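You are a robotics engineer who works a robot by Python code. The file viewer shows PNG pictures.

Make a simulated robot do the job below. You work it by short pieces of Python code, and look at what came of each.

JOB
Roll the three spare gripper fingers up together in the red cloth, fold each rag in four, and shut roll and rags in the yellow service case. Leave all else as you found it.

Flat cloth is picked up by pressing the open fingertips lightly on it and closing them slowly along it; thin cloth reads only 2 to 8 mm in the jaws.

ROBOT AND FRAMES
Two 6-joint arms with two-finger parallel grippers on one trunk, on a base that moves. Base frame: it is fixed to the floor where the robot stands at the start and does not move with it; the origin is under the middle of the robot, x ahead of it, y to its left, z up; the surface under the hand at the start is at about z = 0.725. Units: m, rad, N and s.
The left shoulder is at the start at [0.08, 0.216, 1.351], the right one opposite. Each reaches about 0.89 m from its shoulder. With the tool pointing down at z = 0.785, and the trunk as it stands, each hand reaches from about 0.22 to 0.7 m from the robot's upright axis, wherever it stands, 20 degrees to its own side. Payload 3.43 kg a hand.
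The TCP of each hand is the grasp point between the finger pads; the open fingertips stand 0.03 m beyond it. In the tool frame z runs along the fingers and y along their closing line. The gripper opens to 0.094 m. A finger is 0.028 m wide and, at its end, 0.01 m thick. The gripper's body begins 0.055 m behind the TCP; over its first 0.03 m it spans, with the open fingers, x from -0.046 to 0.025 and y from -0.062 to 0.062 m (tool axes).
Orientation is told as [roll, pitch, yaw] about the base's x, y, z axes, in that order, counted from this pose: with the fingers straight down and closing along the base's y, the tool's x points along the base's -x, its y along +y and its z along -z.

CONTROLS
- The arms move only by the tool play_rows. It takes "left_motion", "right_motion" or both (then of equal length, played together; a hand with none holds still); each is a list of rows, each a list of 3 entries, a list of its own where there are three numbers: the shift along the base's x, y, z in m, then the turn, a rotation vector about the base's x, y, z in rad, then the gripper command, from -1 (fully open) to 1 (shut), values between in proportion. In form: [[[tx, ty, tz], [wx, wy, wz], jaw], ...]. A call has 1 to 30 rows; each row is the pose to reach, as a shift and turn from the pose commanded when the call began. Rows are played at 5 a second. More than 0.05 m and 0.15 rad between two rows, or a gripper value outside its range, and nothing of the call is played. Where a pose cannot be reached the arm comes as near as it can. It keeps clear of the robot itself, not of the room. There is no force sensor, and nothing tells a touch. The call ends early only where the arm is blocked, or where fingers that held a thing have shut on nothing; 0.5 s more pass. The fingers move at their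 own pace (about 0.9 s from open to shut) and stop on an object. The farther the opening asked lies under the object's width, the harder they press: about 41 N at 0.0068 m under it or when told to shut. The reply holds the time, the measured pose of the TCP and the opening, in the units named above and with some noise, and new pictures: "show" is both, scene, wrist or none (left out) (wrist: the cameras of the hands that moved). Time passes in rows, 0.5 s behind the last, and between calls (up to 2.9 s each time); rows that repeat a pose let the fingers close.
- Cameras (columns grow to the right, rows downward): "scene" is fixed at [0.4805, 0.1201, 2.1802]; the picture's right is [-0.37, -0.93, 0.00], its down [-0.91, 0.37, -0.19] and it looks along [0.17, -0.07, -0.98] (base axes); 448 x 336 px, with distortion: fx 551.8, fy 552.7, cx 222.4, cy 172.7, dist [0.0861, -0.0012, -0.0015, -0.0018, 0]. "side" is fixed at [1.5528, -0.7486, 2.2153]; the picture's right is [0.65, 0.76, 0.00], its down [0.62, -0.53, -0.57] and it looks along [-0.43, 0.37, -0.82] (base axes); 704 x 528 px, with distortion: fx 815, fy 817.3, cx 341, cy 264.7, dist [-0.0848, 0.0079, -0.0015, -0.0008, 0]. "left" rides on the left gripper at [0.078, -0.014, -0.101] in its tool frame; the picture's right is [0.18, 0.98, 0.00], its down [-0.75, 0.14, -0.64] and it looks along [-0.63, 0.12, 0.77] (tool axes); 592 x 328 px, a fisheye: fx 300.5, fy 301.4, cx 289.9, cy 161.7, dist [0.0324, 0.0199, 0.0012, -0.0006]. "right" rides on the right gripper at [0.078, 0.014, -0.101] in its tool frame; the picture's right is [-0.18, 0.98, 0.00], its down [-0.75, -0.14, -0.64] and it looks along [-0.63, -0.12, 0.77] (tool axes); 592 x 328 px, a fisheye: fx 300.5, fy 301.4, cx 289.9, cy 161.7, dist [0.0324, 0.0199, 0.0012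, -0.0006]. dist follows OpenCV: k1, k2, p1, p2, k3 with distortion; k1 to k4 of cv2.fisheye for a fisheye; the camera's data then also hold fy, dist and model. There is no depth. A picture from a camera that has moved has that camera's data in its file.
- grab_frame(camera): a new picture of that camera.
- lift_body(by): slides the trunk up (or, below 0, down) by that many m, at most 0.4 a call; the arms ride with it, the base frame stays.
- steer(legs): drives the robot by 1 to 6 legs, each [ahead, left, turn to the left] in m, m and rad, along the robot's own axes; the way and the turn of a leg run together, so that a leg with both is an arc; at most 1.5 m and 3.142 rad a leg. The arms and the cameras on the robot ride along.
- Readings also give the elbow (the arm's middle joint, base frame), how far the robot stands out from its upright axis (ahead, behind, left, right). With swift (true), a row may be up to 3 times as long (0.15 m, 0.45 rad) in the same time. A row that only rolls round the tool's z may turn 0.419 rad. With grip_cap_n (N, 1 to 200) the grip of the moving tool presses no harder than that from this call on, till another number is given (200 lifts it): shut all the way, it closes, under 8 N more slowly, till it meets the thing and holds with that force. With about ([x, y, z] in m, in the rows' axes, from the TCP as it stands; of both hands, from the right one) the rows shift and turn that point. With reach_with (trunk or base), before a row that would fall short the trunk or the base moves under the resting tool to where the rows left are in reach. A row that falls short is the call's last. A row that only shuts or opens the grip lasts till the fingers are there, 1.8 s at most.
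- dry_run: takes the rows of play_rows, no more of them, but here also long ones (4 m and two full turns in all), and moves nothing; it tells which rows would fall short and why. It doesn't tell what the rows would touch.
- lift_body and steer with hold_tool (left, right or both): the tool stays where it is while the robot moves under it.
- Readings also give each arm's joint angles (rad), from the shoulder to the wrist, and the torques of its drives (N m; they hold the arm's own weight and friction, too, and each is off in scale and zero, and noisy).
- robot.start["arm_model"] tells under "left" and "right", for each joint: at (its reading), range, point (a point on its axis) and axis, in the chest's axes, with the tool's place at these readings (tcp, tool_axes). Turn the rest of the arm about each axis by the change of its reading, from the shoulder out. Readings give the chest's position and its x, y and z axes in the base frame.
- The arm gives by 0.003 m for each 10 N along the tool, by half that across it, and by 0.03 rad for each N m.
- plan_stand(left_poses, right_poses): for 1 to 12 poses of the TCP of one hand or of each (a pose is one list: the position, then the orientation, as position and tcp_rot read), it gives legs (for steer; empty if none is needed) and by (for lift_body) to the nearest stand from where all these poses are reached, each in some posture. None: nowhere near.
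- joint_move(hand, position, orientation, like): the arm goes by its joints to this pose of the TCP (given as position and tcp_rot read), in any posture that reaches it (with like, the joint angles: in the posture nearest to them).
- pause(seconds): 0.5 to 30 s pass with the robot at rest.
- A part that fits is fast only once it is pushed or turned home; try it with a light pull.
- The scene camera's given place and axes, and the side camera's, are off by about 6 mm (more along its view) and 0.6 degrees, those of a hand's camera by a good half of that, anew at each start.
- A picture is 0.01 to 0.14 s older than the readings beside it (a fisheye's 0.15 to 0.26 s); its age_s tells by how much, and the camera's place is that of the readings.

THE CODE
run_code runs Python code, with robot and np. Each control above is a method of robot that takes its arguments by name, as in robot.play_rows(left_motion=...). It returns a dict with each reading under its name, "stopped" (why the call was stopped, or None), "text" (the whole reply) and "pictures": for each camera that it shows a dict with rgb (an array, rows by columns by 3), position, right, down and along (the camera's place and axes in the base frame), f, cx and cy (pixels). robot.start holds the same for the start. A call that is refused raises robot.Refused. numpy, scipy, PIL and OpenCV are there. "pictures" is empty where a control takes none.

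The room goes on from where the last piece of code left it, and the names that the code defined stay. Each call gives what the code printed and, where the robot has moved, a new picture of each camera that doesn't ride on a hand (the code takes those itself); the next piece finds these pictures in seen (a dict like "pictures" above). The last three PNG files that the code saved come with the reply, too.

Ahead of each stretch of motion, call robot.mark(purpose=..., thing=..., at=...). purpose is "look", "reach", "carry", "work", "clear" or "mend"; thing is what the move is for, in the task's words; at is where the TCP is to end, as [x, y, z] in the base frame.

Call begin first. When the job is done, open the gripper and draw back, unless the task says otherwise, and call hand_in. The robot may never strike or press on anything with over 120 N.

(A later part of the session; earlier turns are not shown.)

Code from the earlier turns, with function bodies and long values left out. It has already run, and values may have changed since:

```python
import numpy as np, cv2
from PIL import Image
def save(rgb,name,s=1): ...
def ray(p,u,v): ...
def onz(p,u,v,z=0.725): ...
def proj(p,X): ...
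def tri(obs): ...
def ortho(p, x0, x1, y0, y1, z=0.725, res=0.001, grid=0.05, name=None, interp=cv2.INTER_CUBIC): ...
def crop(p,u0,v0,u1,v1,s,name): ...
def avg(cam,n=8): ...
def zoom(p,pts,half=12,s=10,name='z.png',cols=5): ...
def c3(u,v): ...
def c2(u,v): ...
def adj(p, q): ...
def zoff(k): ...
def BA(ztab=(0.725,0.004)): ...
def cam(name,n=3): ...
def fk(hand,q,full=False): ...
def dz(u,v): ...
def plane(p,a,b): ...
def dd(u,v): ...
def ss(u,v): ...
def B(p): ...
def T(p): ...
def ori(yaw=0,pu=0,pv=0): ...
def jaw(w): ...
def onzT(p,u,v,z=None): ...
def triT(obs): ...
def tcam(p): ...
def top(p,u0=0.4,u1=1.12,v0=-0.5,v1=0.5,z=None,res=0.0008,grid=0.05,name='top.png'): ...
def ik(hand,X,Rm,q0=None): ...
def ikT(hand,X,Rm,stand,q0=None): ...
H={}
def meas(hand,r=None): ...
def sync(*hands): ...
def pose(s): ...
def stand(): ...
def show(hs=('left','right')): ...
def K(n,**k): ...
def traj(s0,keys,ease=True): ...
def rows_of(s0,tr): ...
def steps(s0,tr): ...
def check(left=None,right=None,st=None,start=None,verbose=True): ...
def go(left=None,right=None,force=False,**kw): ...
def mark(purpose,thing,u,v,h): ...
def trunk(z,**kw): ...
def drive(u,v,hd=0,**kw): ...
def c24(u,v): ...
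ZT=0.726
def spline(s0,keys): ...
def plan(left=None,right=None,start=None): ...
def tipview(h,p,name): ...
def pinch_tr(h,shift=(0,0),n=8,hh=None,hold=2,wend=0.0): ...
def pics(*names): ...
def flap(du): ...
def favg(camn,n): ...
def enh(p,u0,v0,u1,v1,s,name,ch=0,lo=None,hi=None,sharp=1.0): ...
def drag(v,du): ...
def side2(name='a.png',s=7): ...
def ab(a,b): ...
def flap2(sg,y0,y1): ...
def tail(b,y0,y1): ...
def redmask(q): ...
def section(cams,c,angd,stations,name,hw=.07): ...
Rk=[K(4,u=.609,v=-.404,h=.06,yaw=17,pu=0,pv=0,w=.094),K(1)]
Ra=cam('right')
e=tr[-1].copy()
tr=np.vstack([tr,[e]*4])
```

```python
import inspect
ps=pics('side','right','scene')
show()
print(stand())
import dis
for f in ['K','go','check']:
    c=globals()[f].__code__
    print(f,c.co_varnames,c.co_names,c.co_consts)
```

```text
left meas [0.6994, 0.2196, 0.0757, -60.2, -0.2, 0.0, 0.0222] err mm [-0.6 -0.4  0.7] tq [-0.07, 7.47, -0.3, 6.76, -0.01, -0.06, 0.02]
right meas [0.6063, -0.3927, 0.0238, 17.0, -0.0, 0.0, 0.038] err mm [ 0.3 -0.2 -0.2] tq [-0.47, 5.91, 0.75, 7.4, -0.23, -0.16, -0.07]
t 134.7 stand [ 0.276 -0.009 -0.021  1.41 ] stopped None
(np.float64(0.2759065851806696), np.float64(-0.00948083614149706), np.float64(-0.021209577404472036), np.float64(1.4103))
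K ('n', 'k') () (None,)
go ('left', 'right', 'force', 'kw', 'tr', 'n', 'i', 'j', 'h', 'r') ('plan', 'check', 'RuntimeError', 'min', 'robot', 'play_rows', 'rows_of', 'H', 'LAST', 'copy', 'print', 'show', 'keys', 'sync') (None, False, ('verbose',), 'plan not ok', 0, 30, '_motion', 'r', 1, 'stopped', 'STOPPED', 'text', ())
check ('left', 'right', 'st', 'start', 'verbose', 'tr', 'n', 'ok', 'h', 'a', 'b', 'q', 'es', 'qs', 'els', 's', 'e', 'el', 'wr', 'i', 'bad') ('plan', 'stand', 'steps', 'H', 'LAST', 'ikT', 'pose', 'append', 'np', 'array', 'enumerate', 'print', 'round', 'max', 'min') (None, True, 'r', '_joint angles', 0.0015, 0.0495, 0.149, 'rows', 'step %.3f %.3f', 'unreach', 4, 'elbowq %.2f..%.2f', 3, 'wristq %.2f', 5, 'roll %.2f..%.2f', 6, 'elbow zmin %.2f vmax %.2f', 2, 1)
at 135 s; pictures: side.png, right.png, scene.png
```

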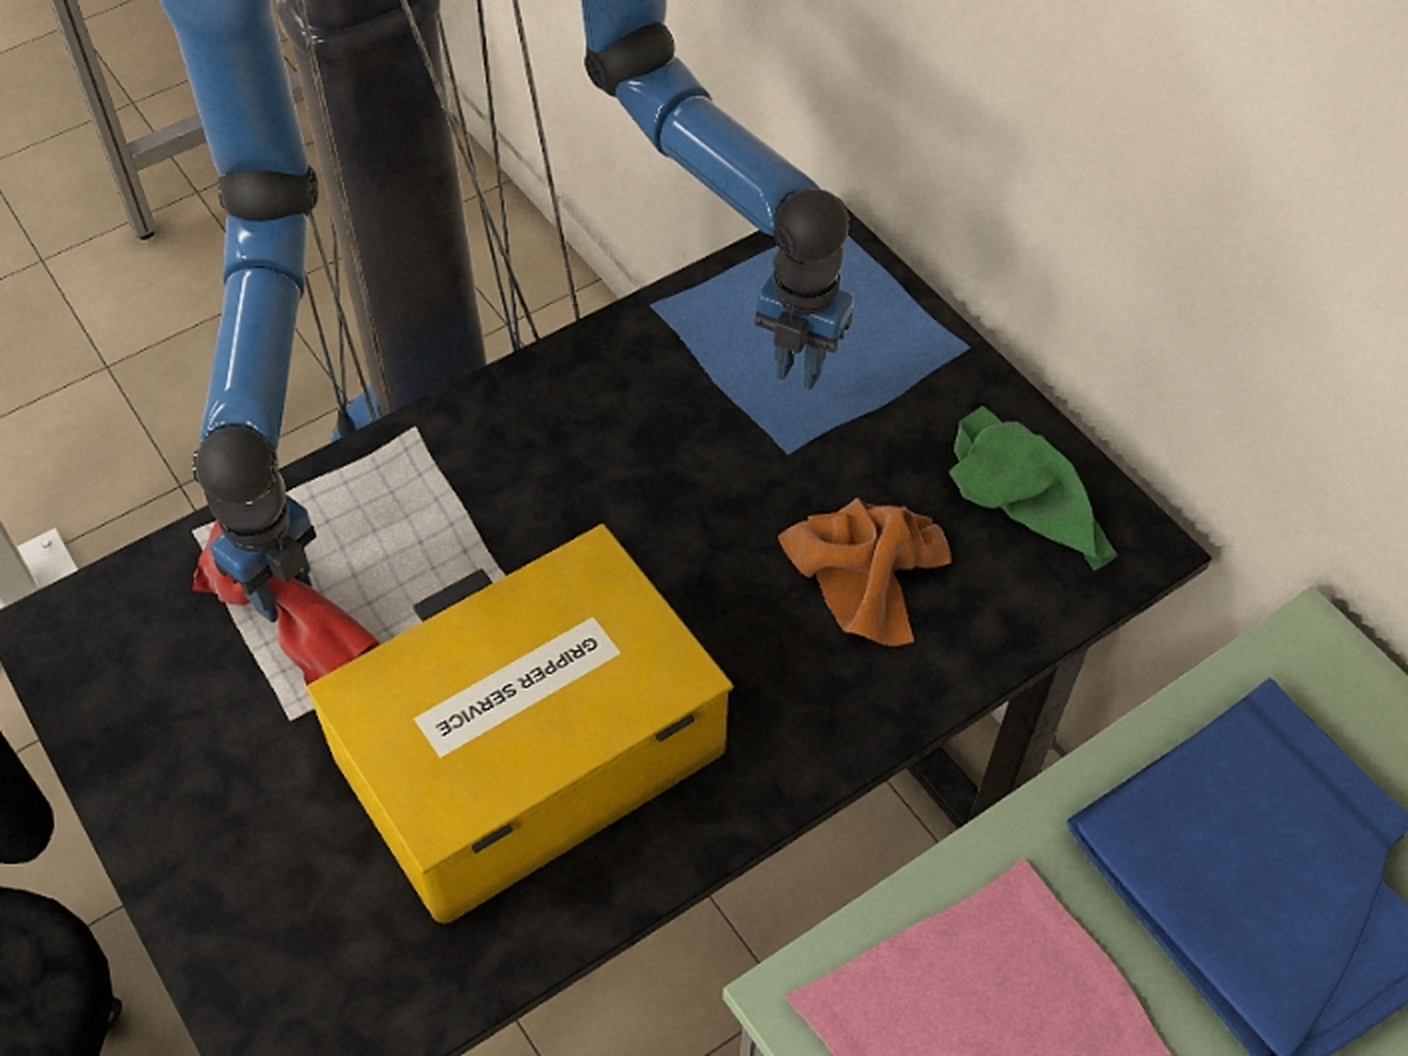

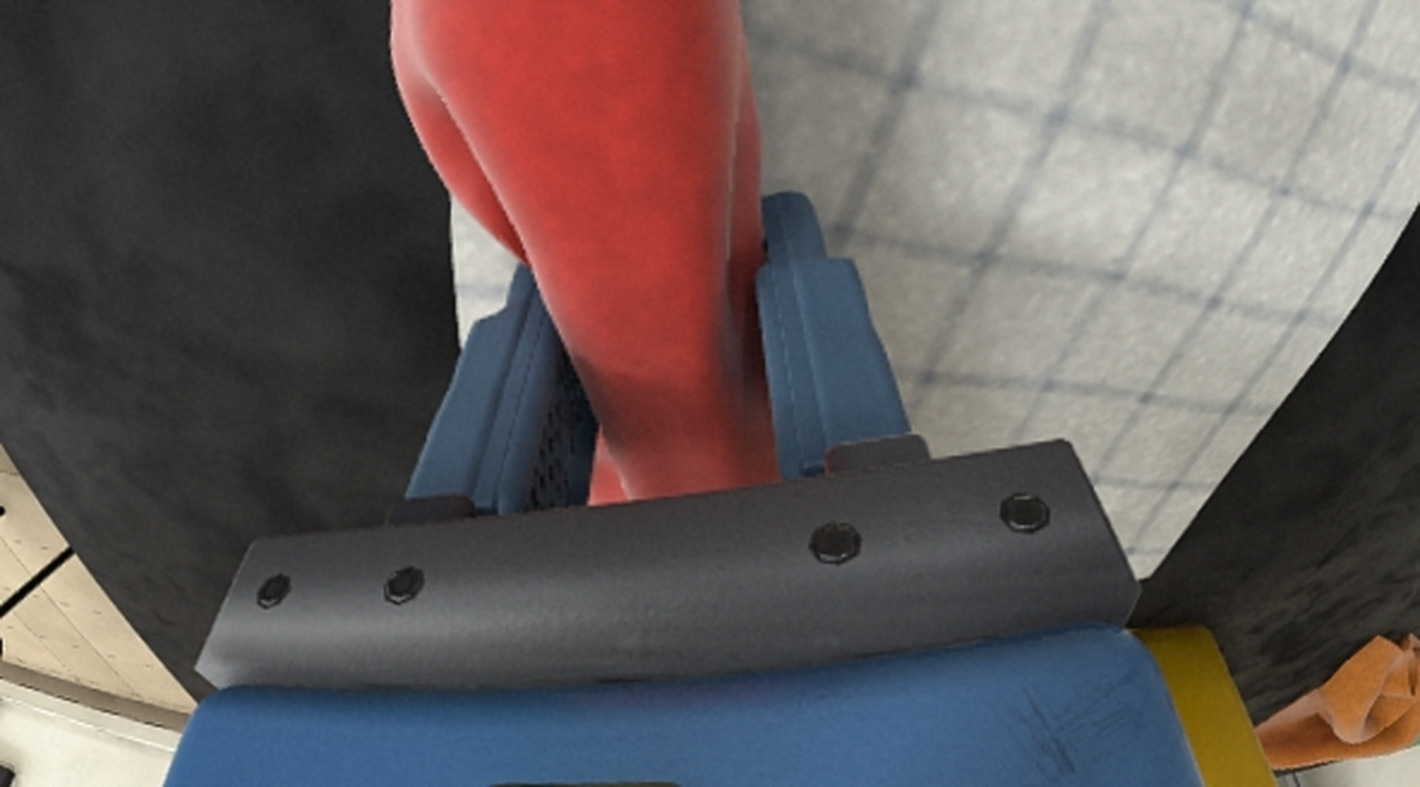

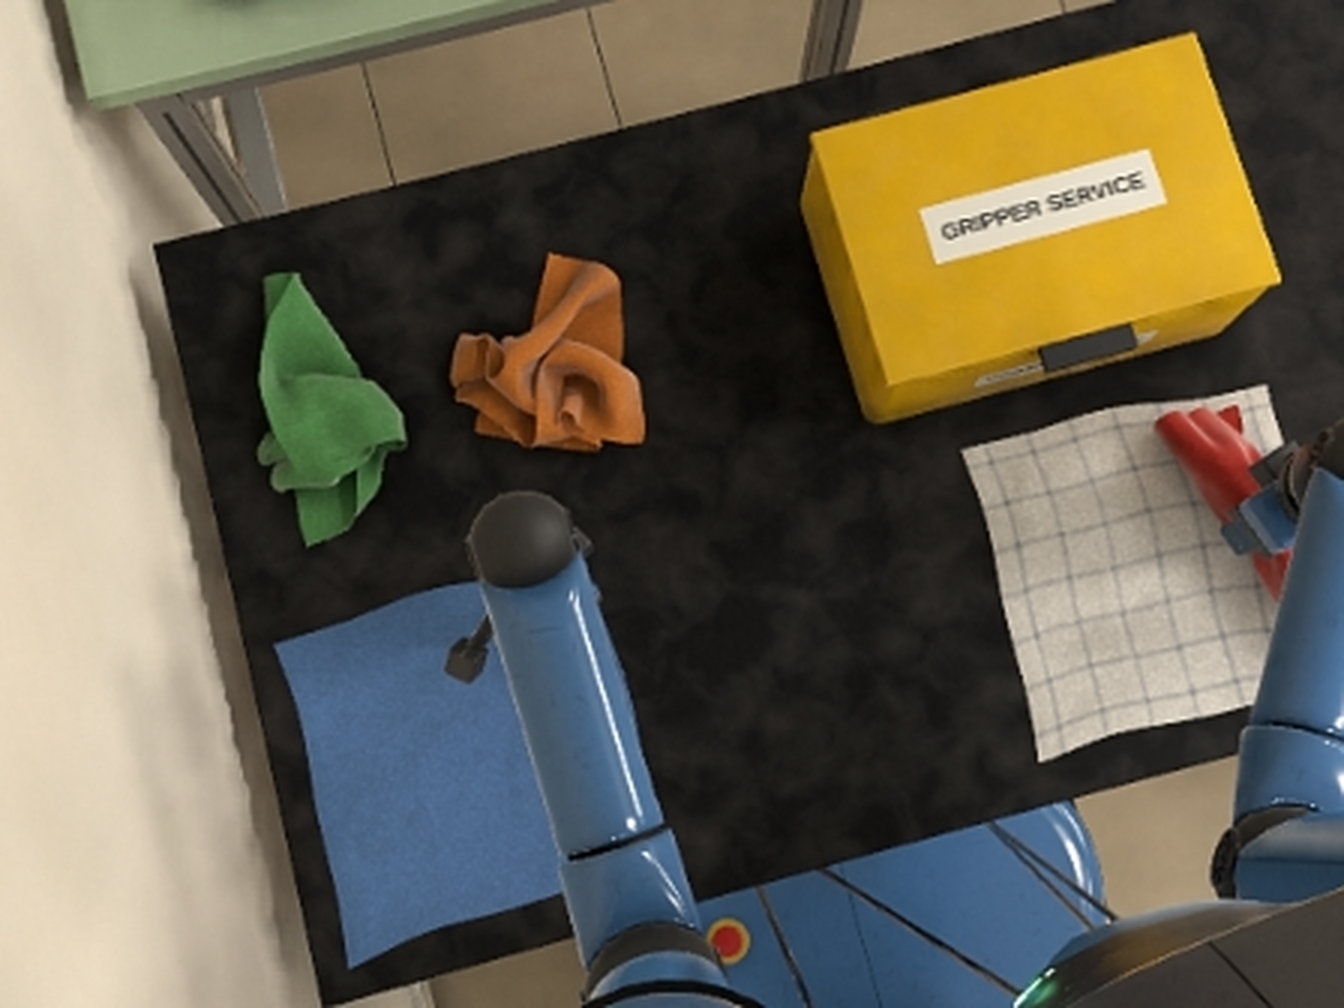

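```python
Rk=[K(3,u=0.63,v=-0.27,h=0.034,yaw=38),K(3,u=0.655,v=-0.135,yaw=61),K(3,u=0.66,v=-0.02,yaw=83,h=0.032),K(2,u=0.635,v=0.015,yaw=90,h=0.028)]
print(check(None,Rk))
mark('mend','roll of fingers in the red cloth',0.635,0.015,0.028)
go(None,Rk)
ps=pics('side','right','left')
crop(ps['side'],200,160,400,310,7,'side.png')
```

```text
right rows 11 step 0.047 0.140 unreach [] 0.0 elbowq 1.45..1.72 wristq -1.53 roll -0.88..-0.77 elbow zmin 1.05 vmax -0.19
True
right meas [0.634, 0.0151, 0.0277, 90.3, 0.1, -0.1, 0.0377] err mm [-1.   0.1 -0.3] tq [0.58, 9.53, 0.77, 7.07, -0.15, -0.1, -0.14]
t 137.3 stand [ 0.275 -0.009 -0.027  1.41 ] stopped None
at 138 s; pictures: scene, side, right.png, left.png, side.png
```

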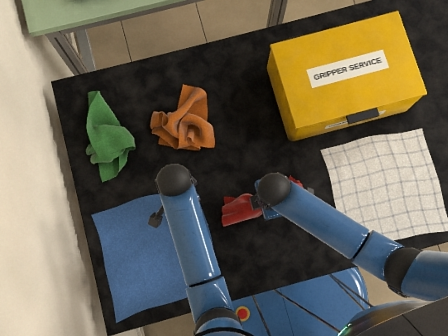

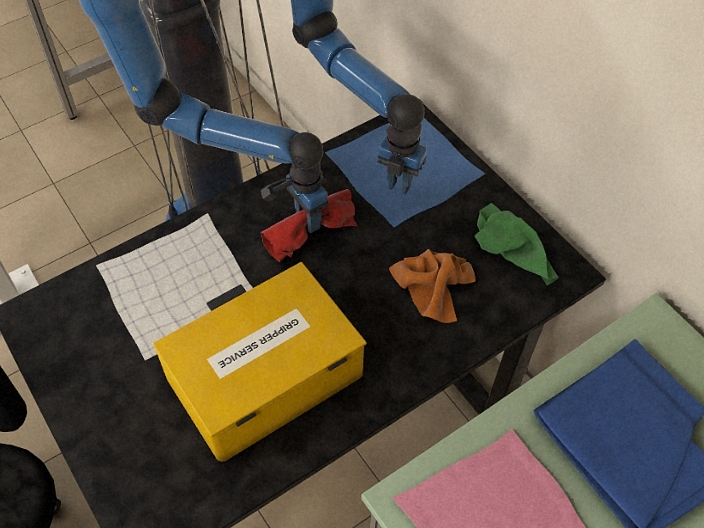

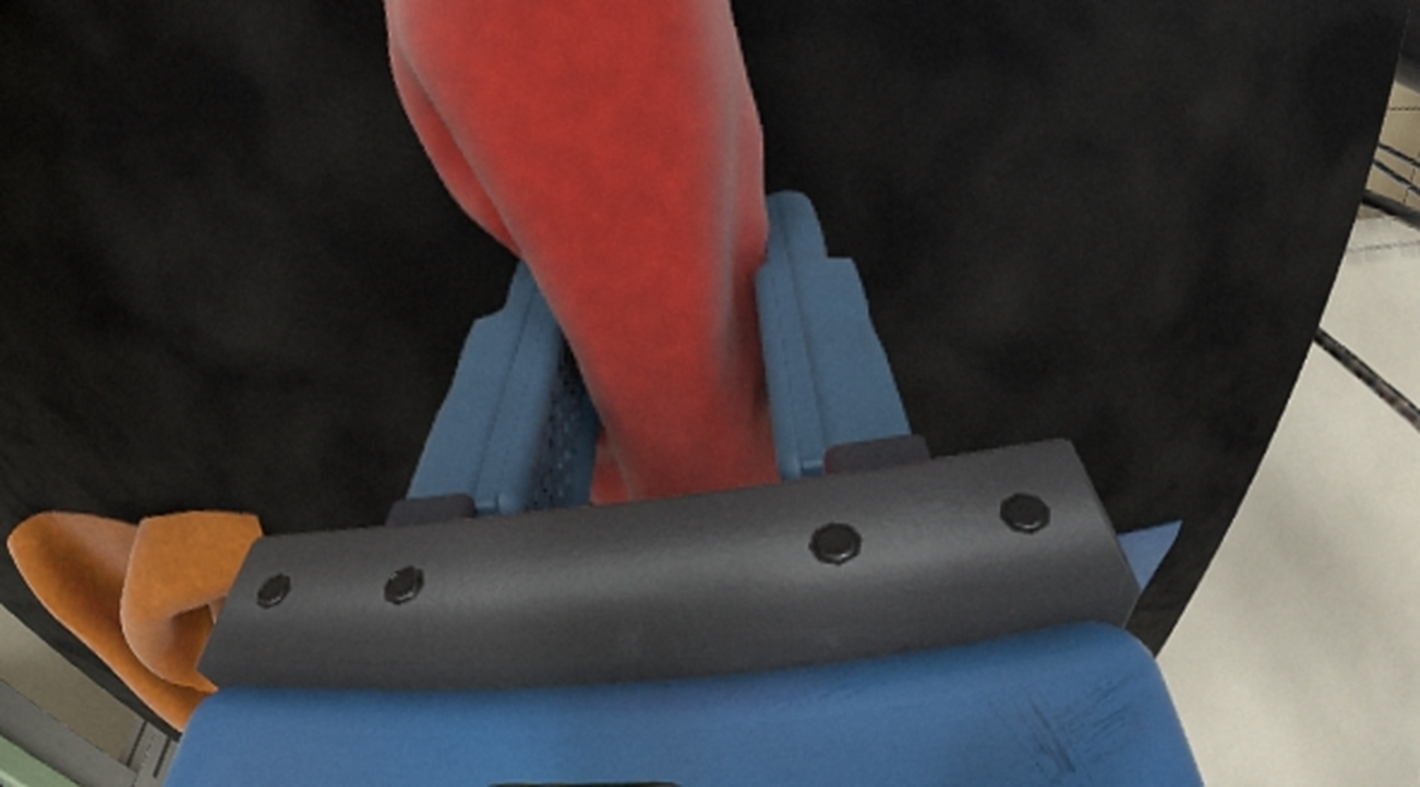

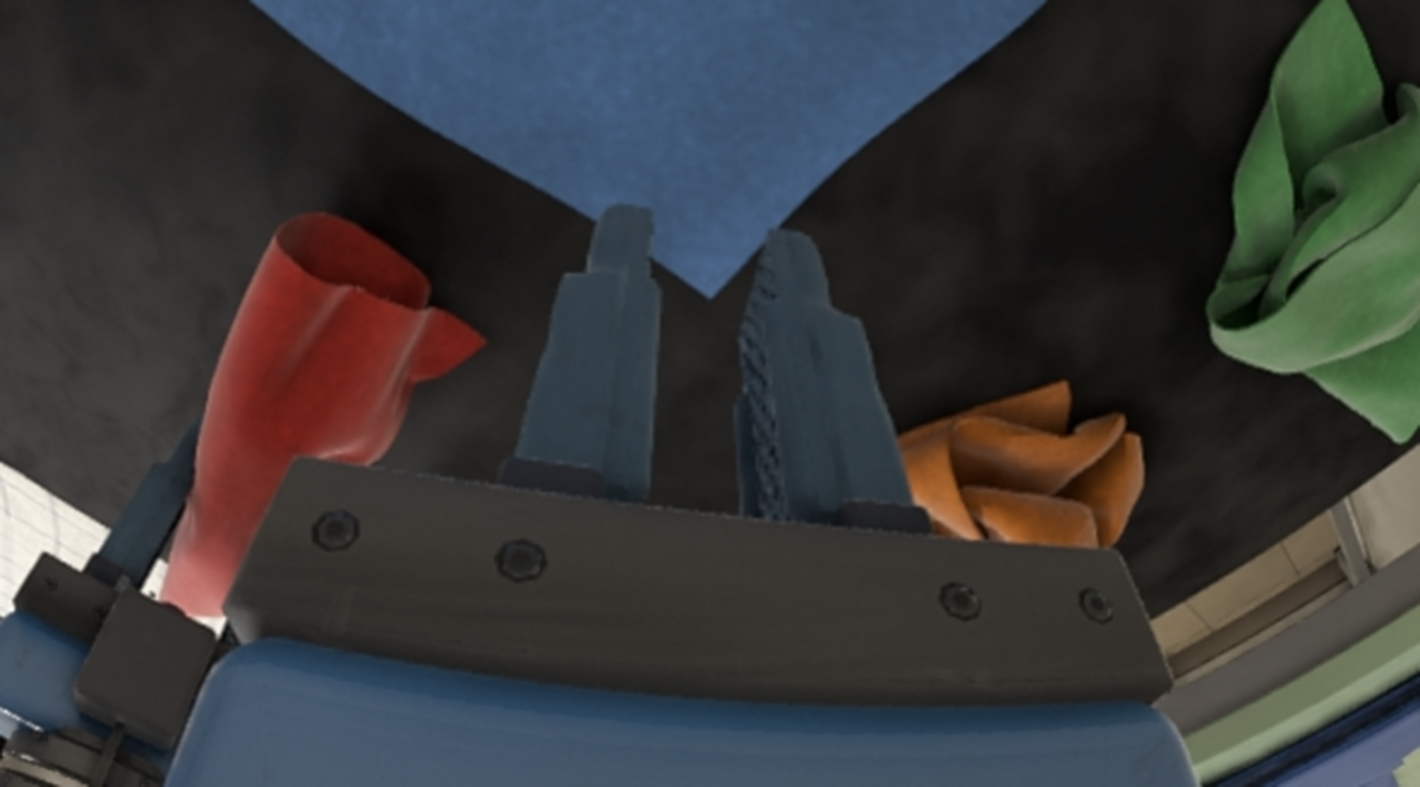

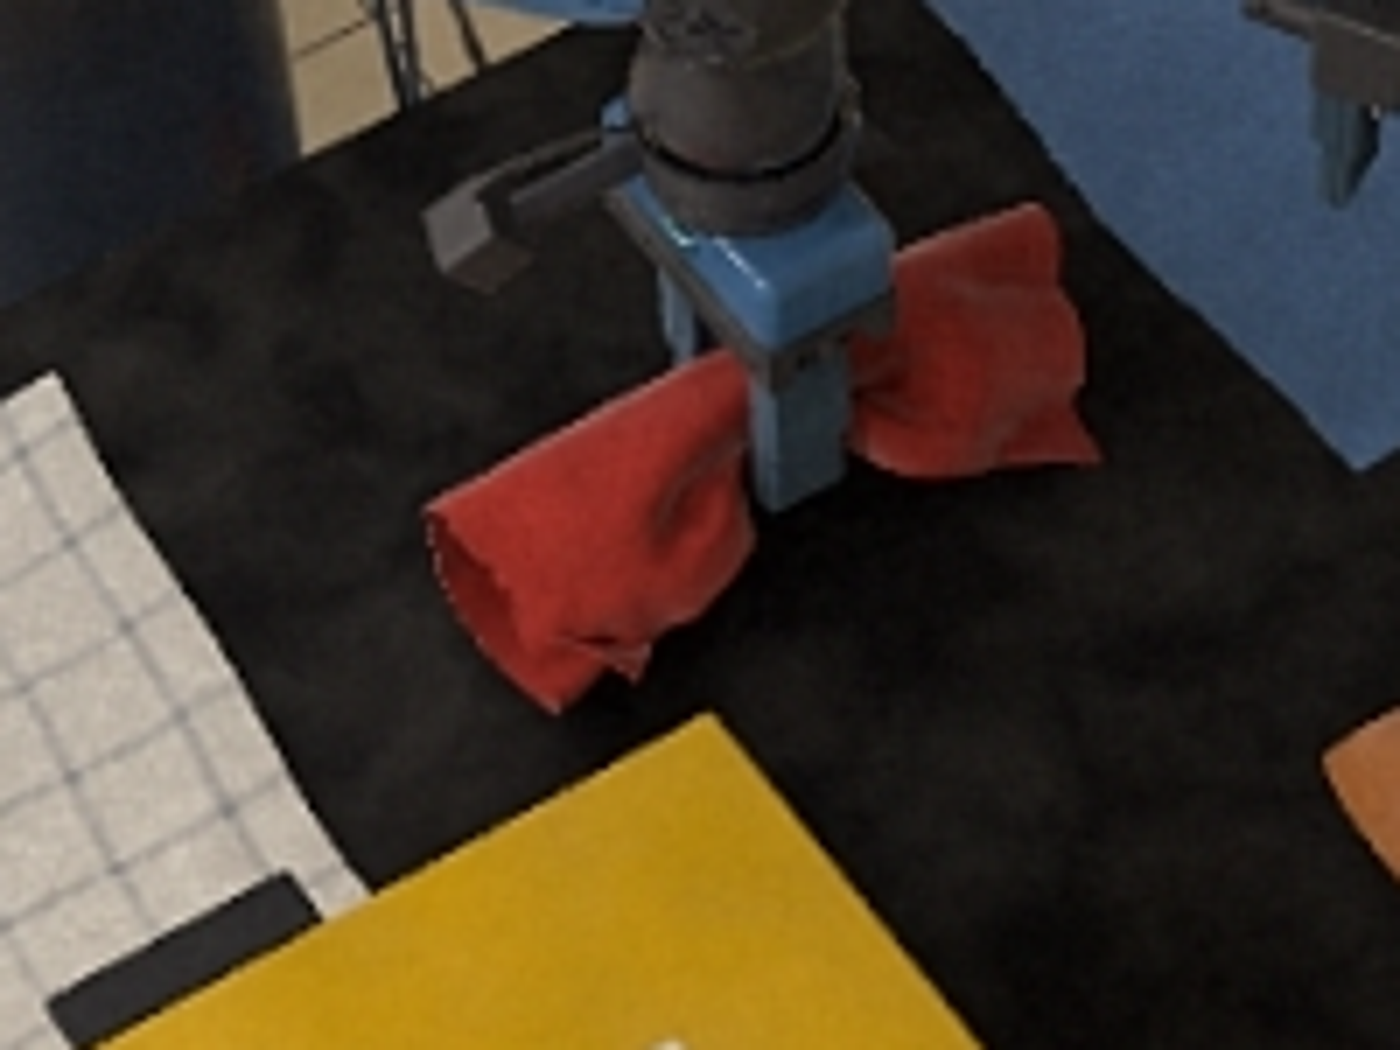

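```python
pS=favg('side',10); pL=favg('left',8); pC=favg('scene',8)
def cropg(p,u0,v0,u1,v1,s,name,g=1.0,gam=1.0):
    a=p['f32'] if 'f32' in p else np.asarray(p['rgb']).astype(np.float32)
    a=a[v0:v1,u0:u1]
    a=cv2.resize(a,None,fx=s,fy=s,interpolation=cv2.INTER_CUBIC)
    a=255*np.clip(a*g/255,0,1)**gam
    Image.fromarray(a.astype(np.uint8)).save(name)
import cv2
cropg(pS,250,175,370,275,11,'a.png',1.25,0.85)
cropg(pL,40,70,220,270,6,'b.png',1.5,0.85)
cropg(pC,205,165,335,245,10,'c.png',1.25,0.85)
```

```text
at 138 s; pictures: a.png, b.png, c.png
```

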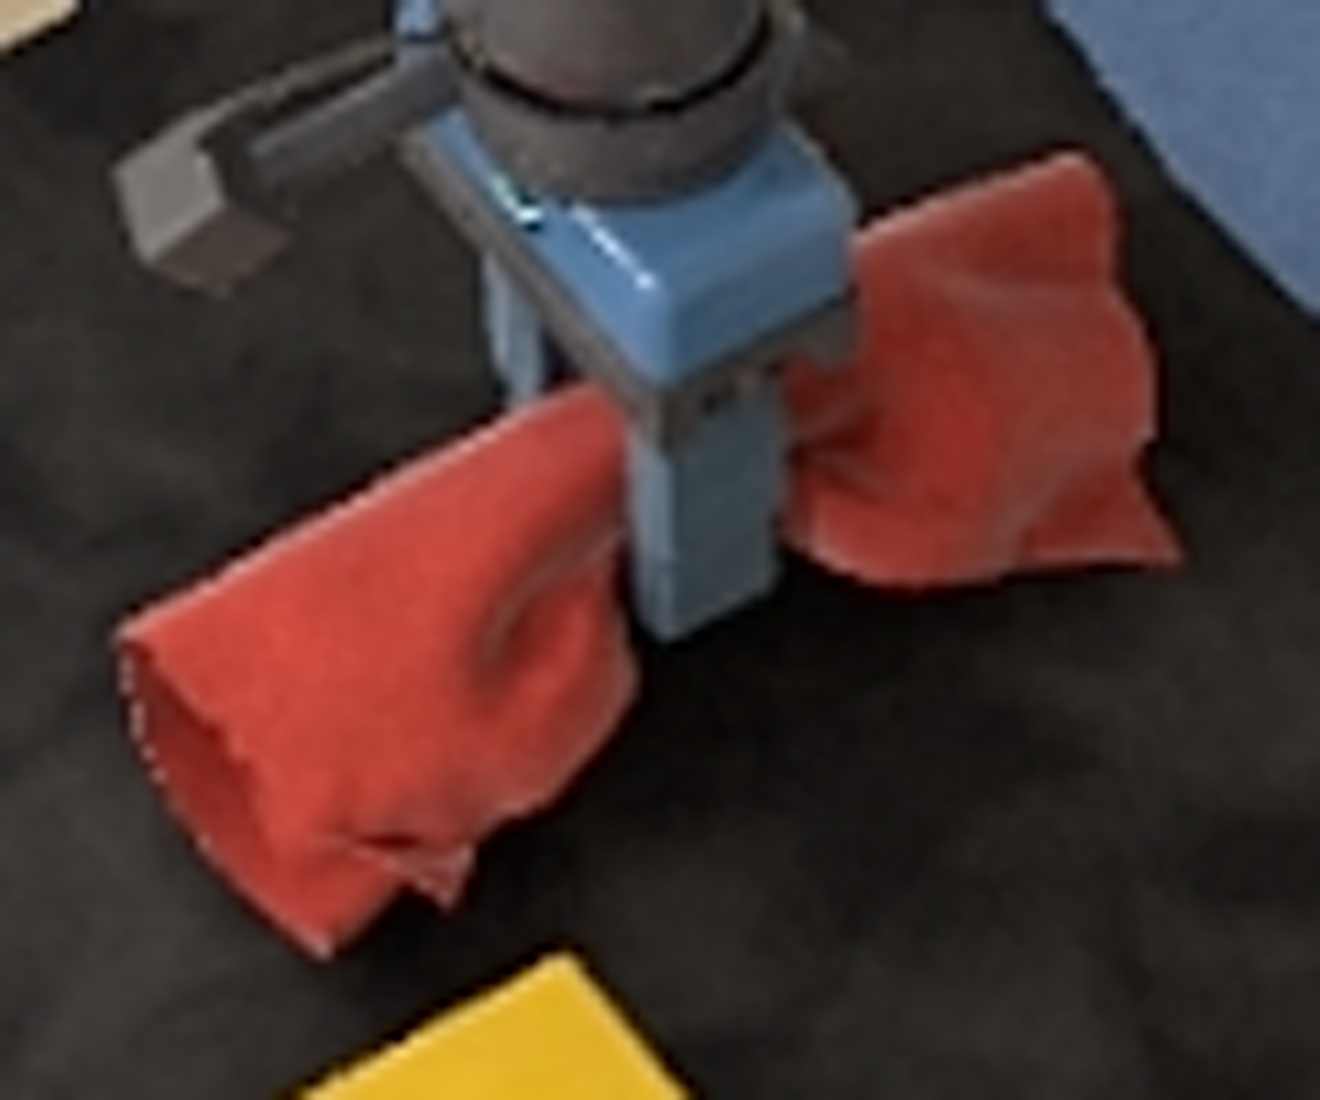

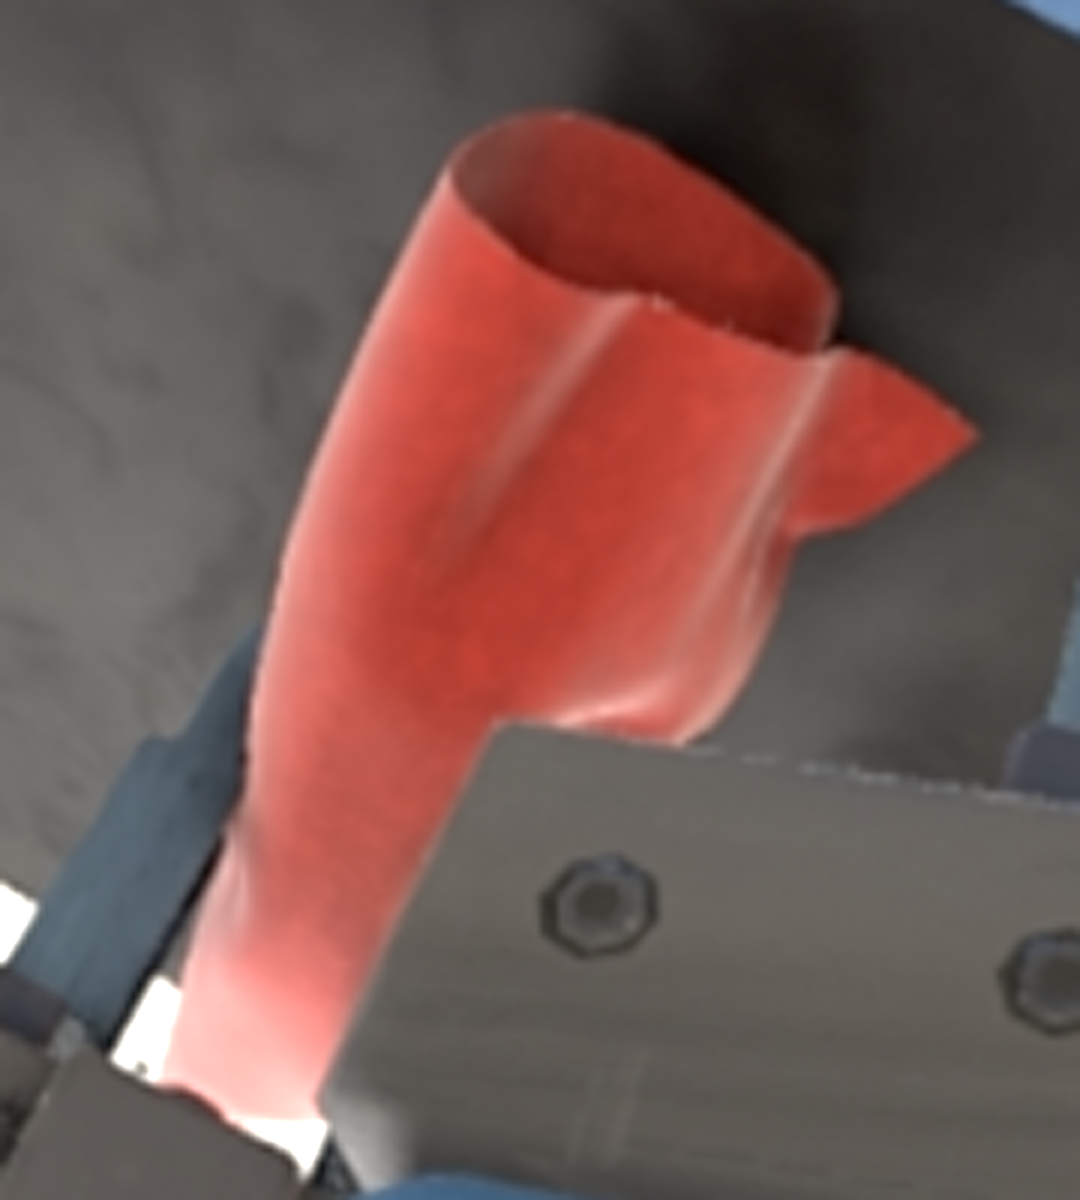

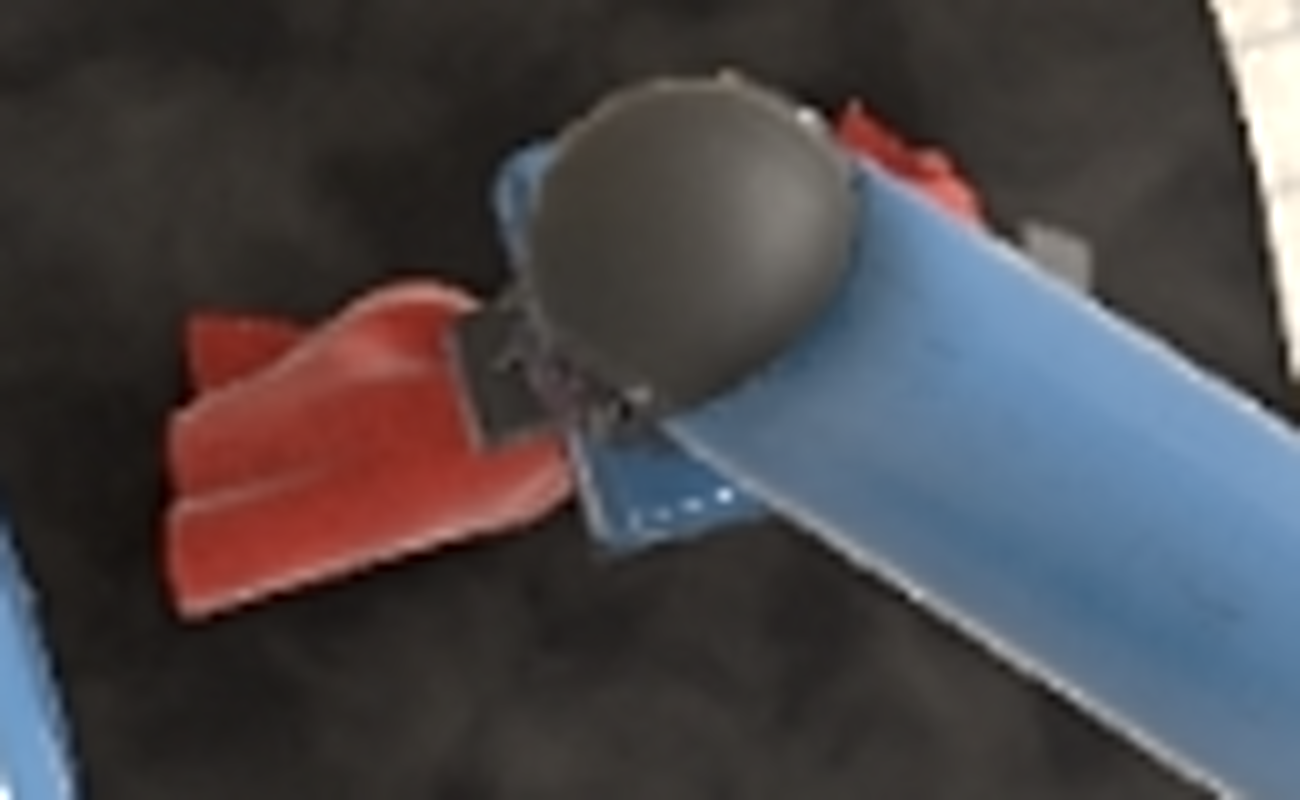

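```python
Rk=[K(2,u=0.605,h=0.012),K(2,u=0.575,h=0.005),K(2,u=0.56,h=0.0012)]
print(check(None,Rk))
mark('mend','roll of fingers in the red cloth',0.56,0.015,0.001)
go(None,Rk)
H['right'][6]=0.036
Rk=[K(4,u=0.572,w=0.07,h=0.002),K(2,u=0.574,h=0.06,w=0.066),K(2,u=0.59,v=-0.06,h=0.10,w=0.05,yaw=80)]
print(check(None,Rk))
mark('clear','roll of fingers in the red cloth',0.59,-0.06,0.10)
go(None,Rk)
pS=favg('side',8); pL=favg('left',4); pC=favg('scene',6)
cropg(pS,230,160,370,270,10,'a.png',1.25,0.85)
cropg(pL,0,20,220,270,5,'b.png',1.5,0.85)
cropg(pC,205,175,335,255,10,'c.png',1.25,0.85)
```

```text
right rows 6 step 0.018 0.000 unreach [] 0.0 elbowq 1.45..1.50 wristq -1.47 roll -0.84..-0.71 elbow zmin 1.05 vmax -0.19
True
right meas [0.5609, 0.0158, 0.0046, 90.2, 0.5, 0.2, 0.0375] err mm [0.9 0.8 3.4] tq [-0.3, 3.17, 0.68, 4.85, 0.14, -0.39, -0.11]
t 139.4 stand [ 0.275 -0.009 -0.027  1.41 ] stopped None
right rows 8 step 0.045 0.096 unreach [] 0.0 elbowq 1.48..1.92 wristq -1.73 roll -0.78..-0.71 elbow zmin 1.05 vmax -0.21
True
right meas [0.5897, -0.0602, 0.1008, 80.1, 0.1, 0.1, 0.0495] err mm [-0.3 -0.2  0.8] tq [0.02, 4.61, 0.8, 6.67, -0.26, -0.11, -0.13]
t 141.4 stand [ 0.275 -0.01  -0.027  1.41 ] stopped None
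at 141 s; pictures: scene, side, a.png, b.png, c.png
```

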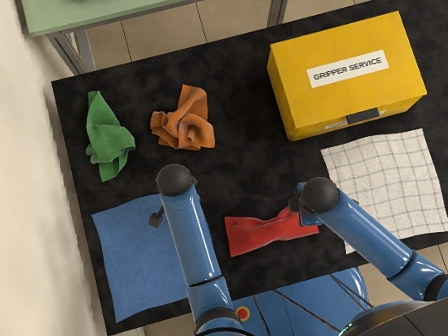

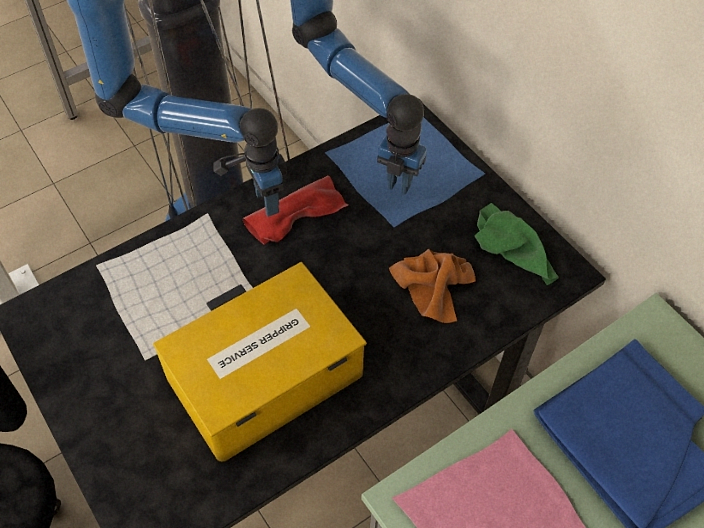

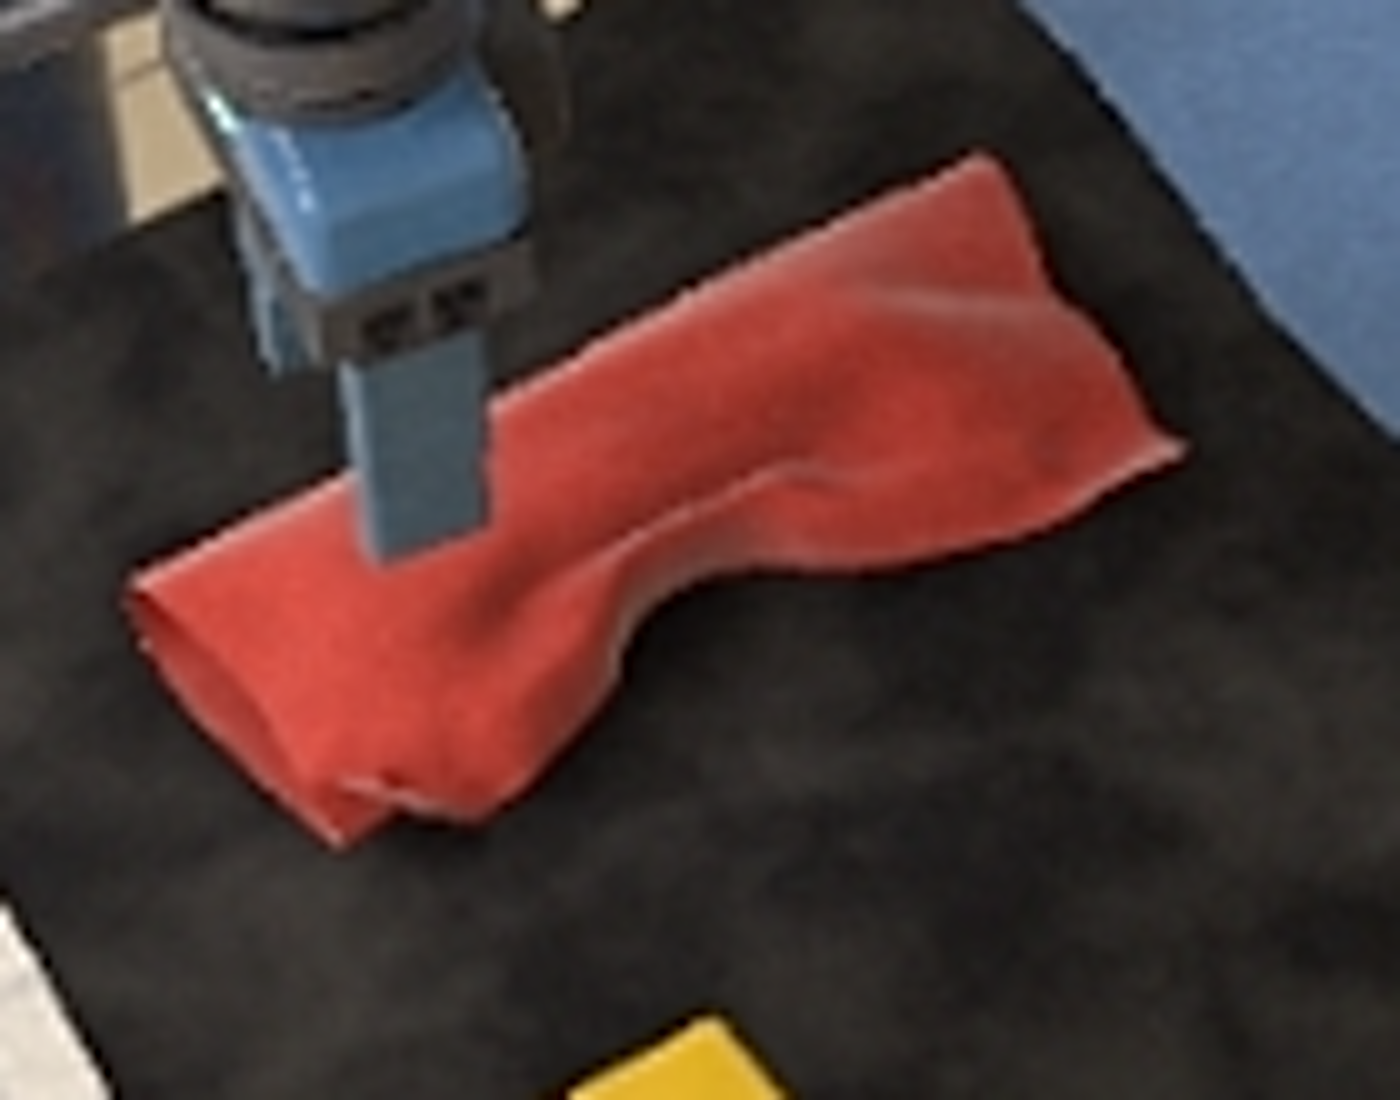

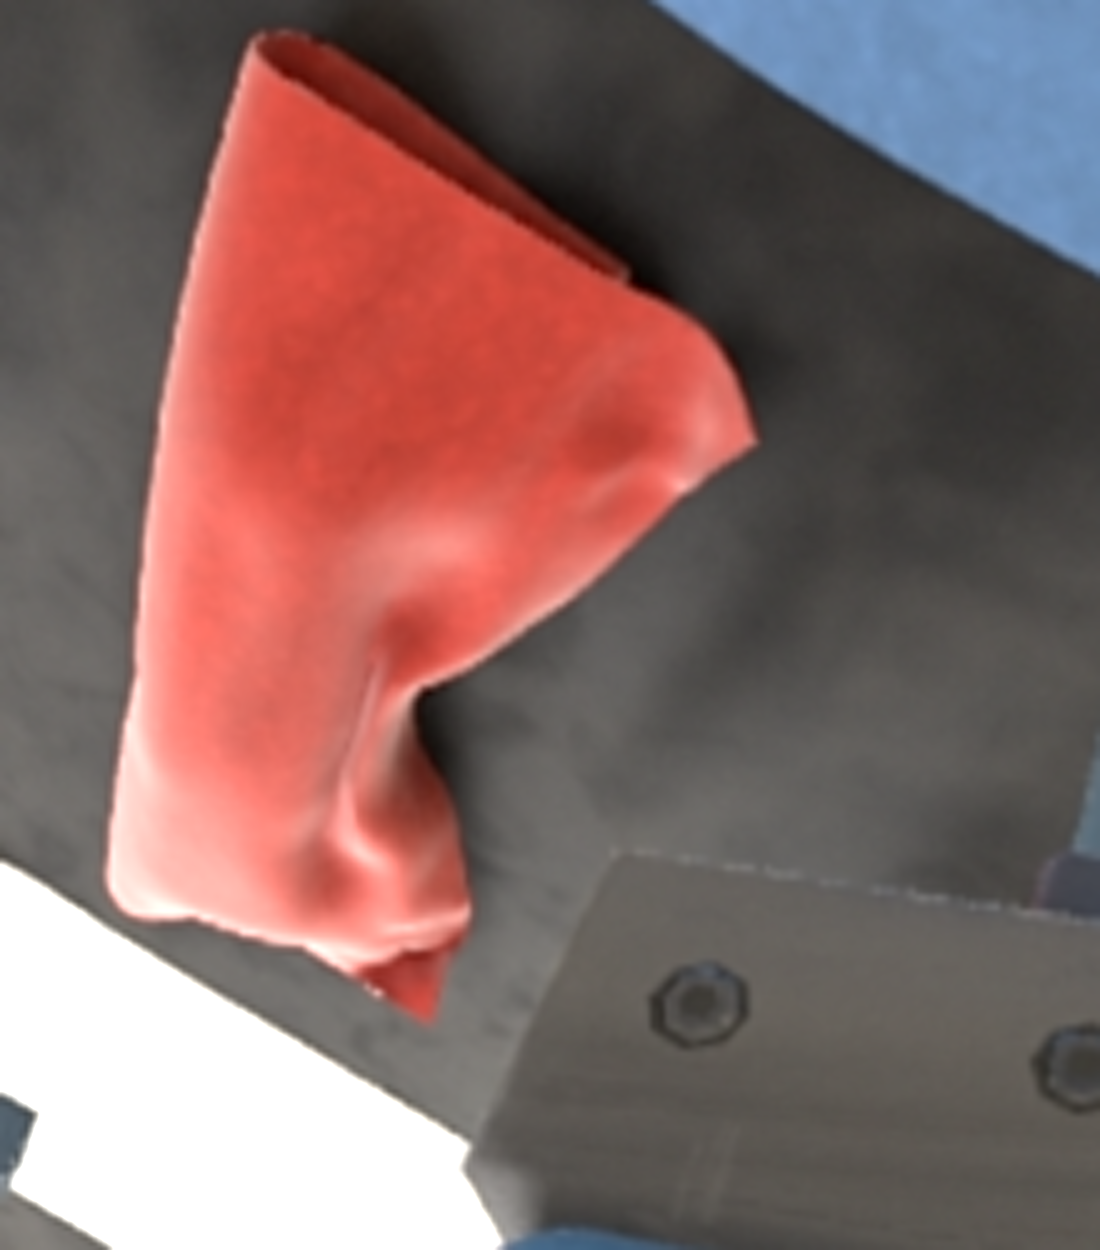

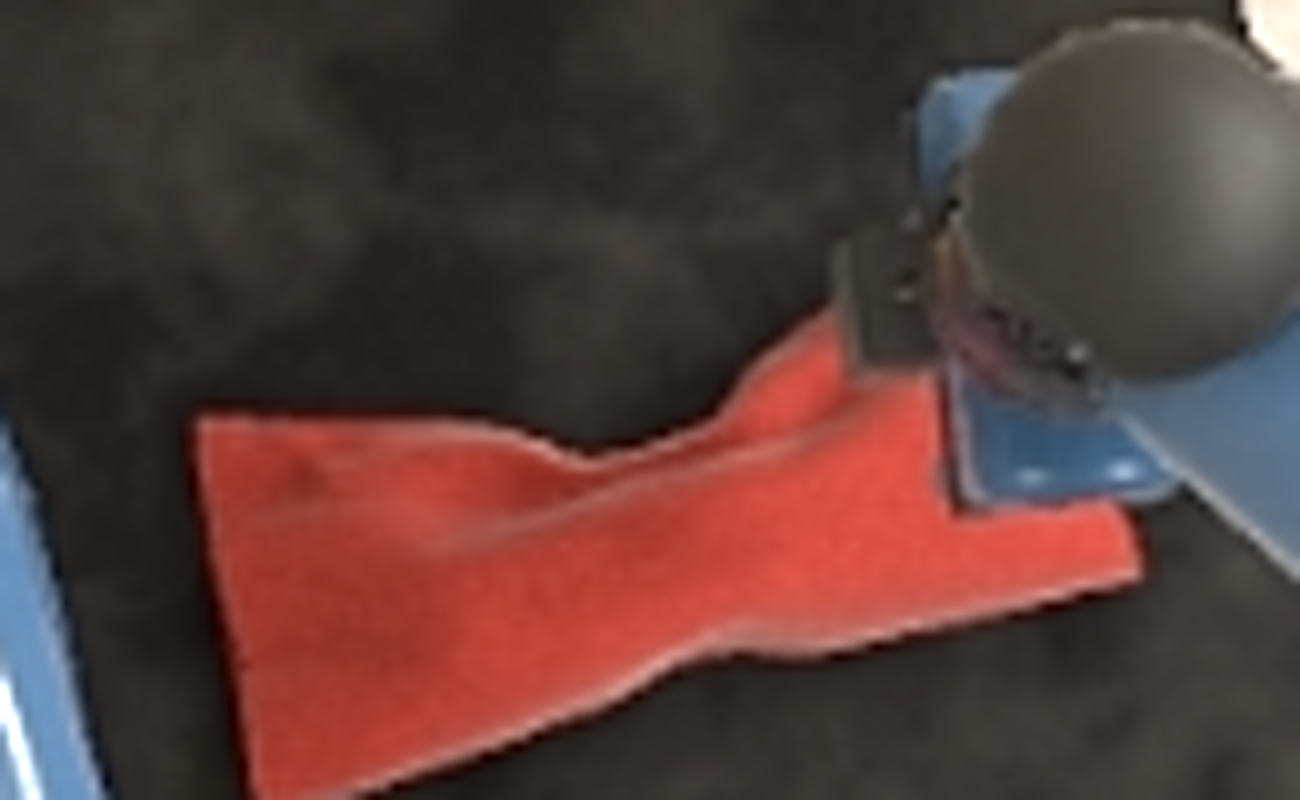

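```python
pR=favg('right',6)
cropg(pR,150,0,450,200,5,'a.png',1.15,0.9)
top(pR,0.48,0.68,-0.15,0.05,z=ZT+0.004,res=0.0002,grid=0.02,name='b.png')
top(pL,0.48,0.68,-0.03,0.17,z=ZT+0.004,res=0.0002,grid=0.02,name='c.png')
```

```text
at 141 s; pictures: a.png, b.png, c.png
```

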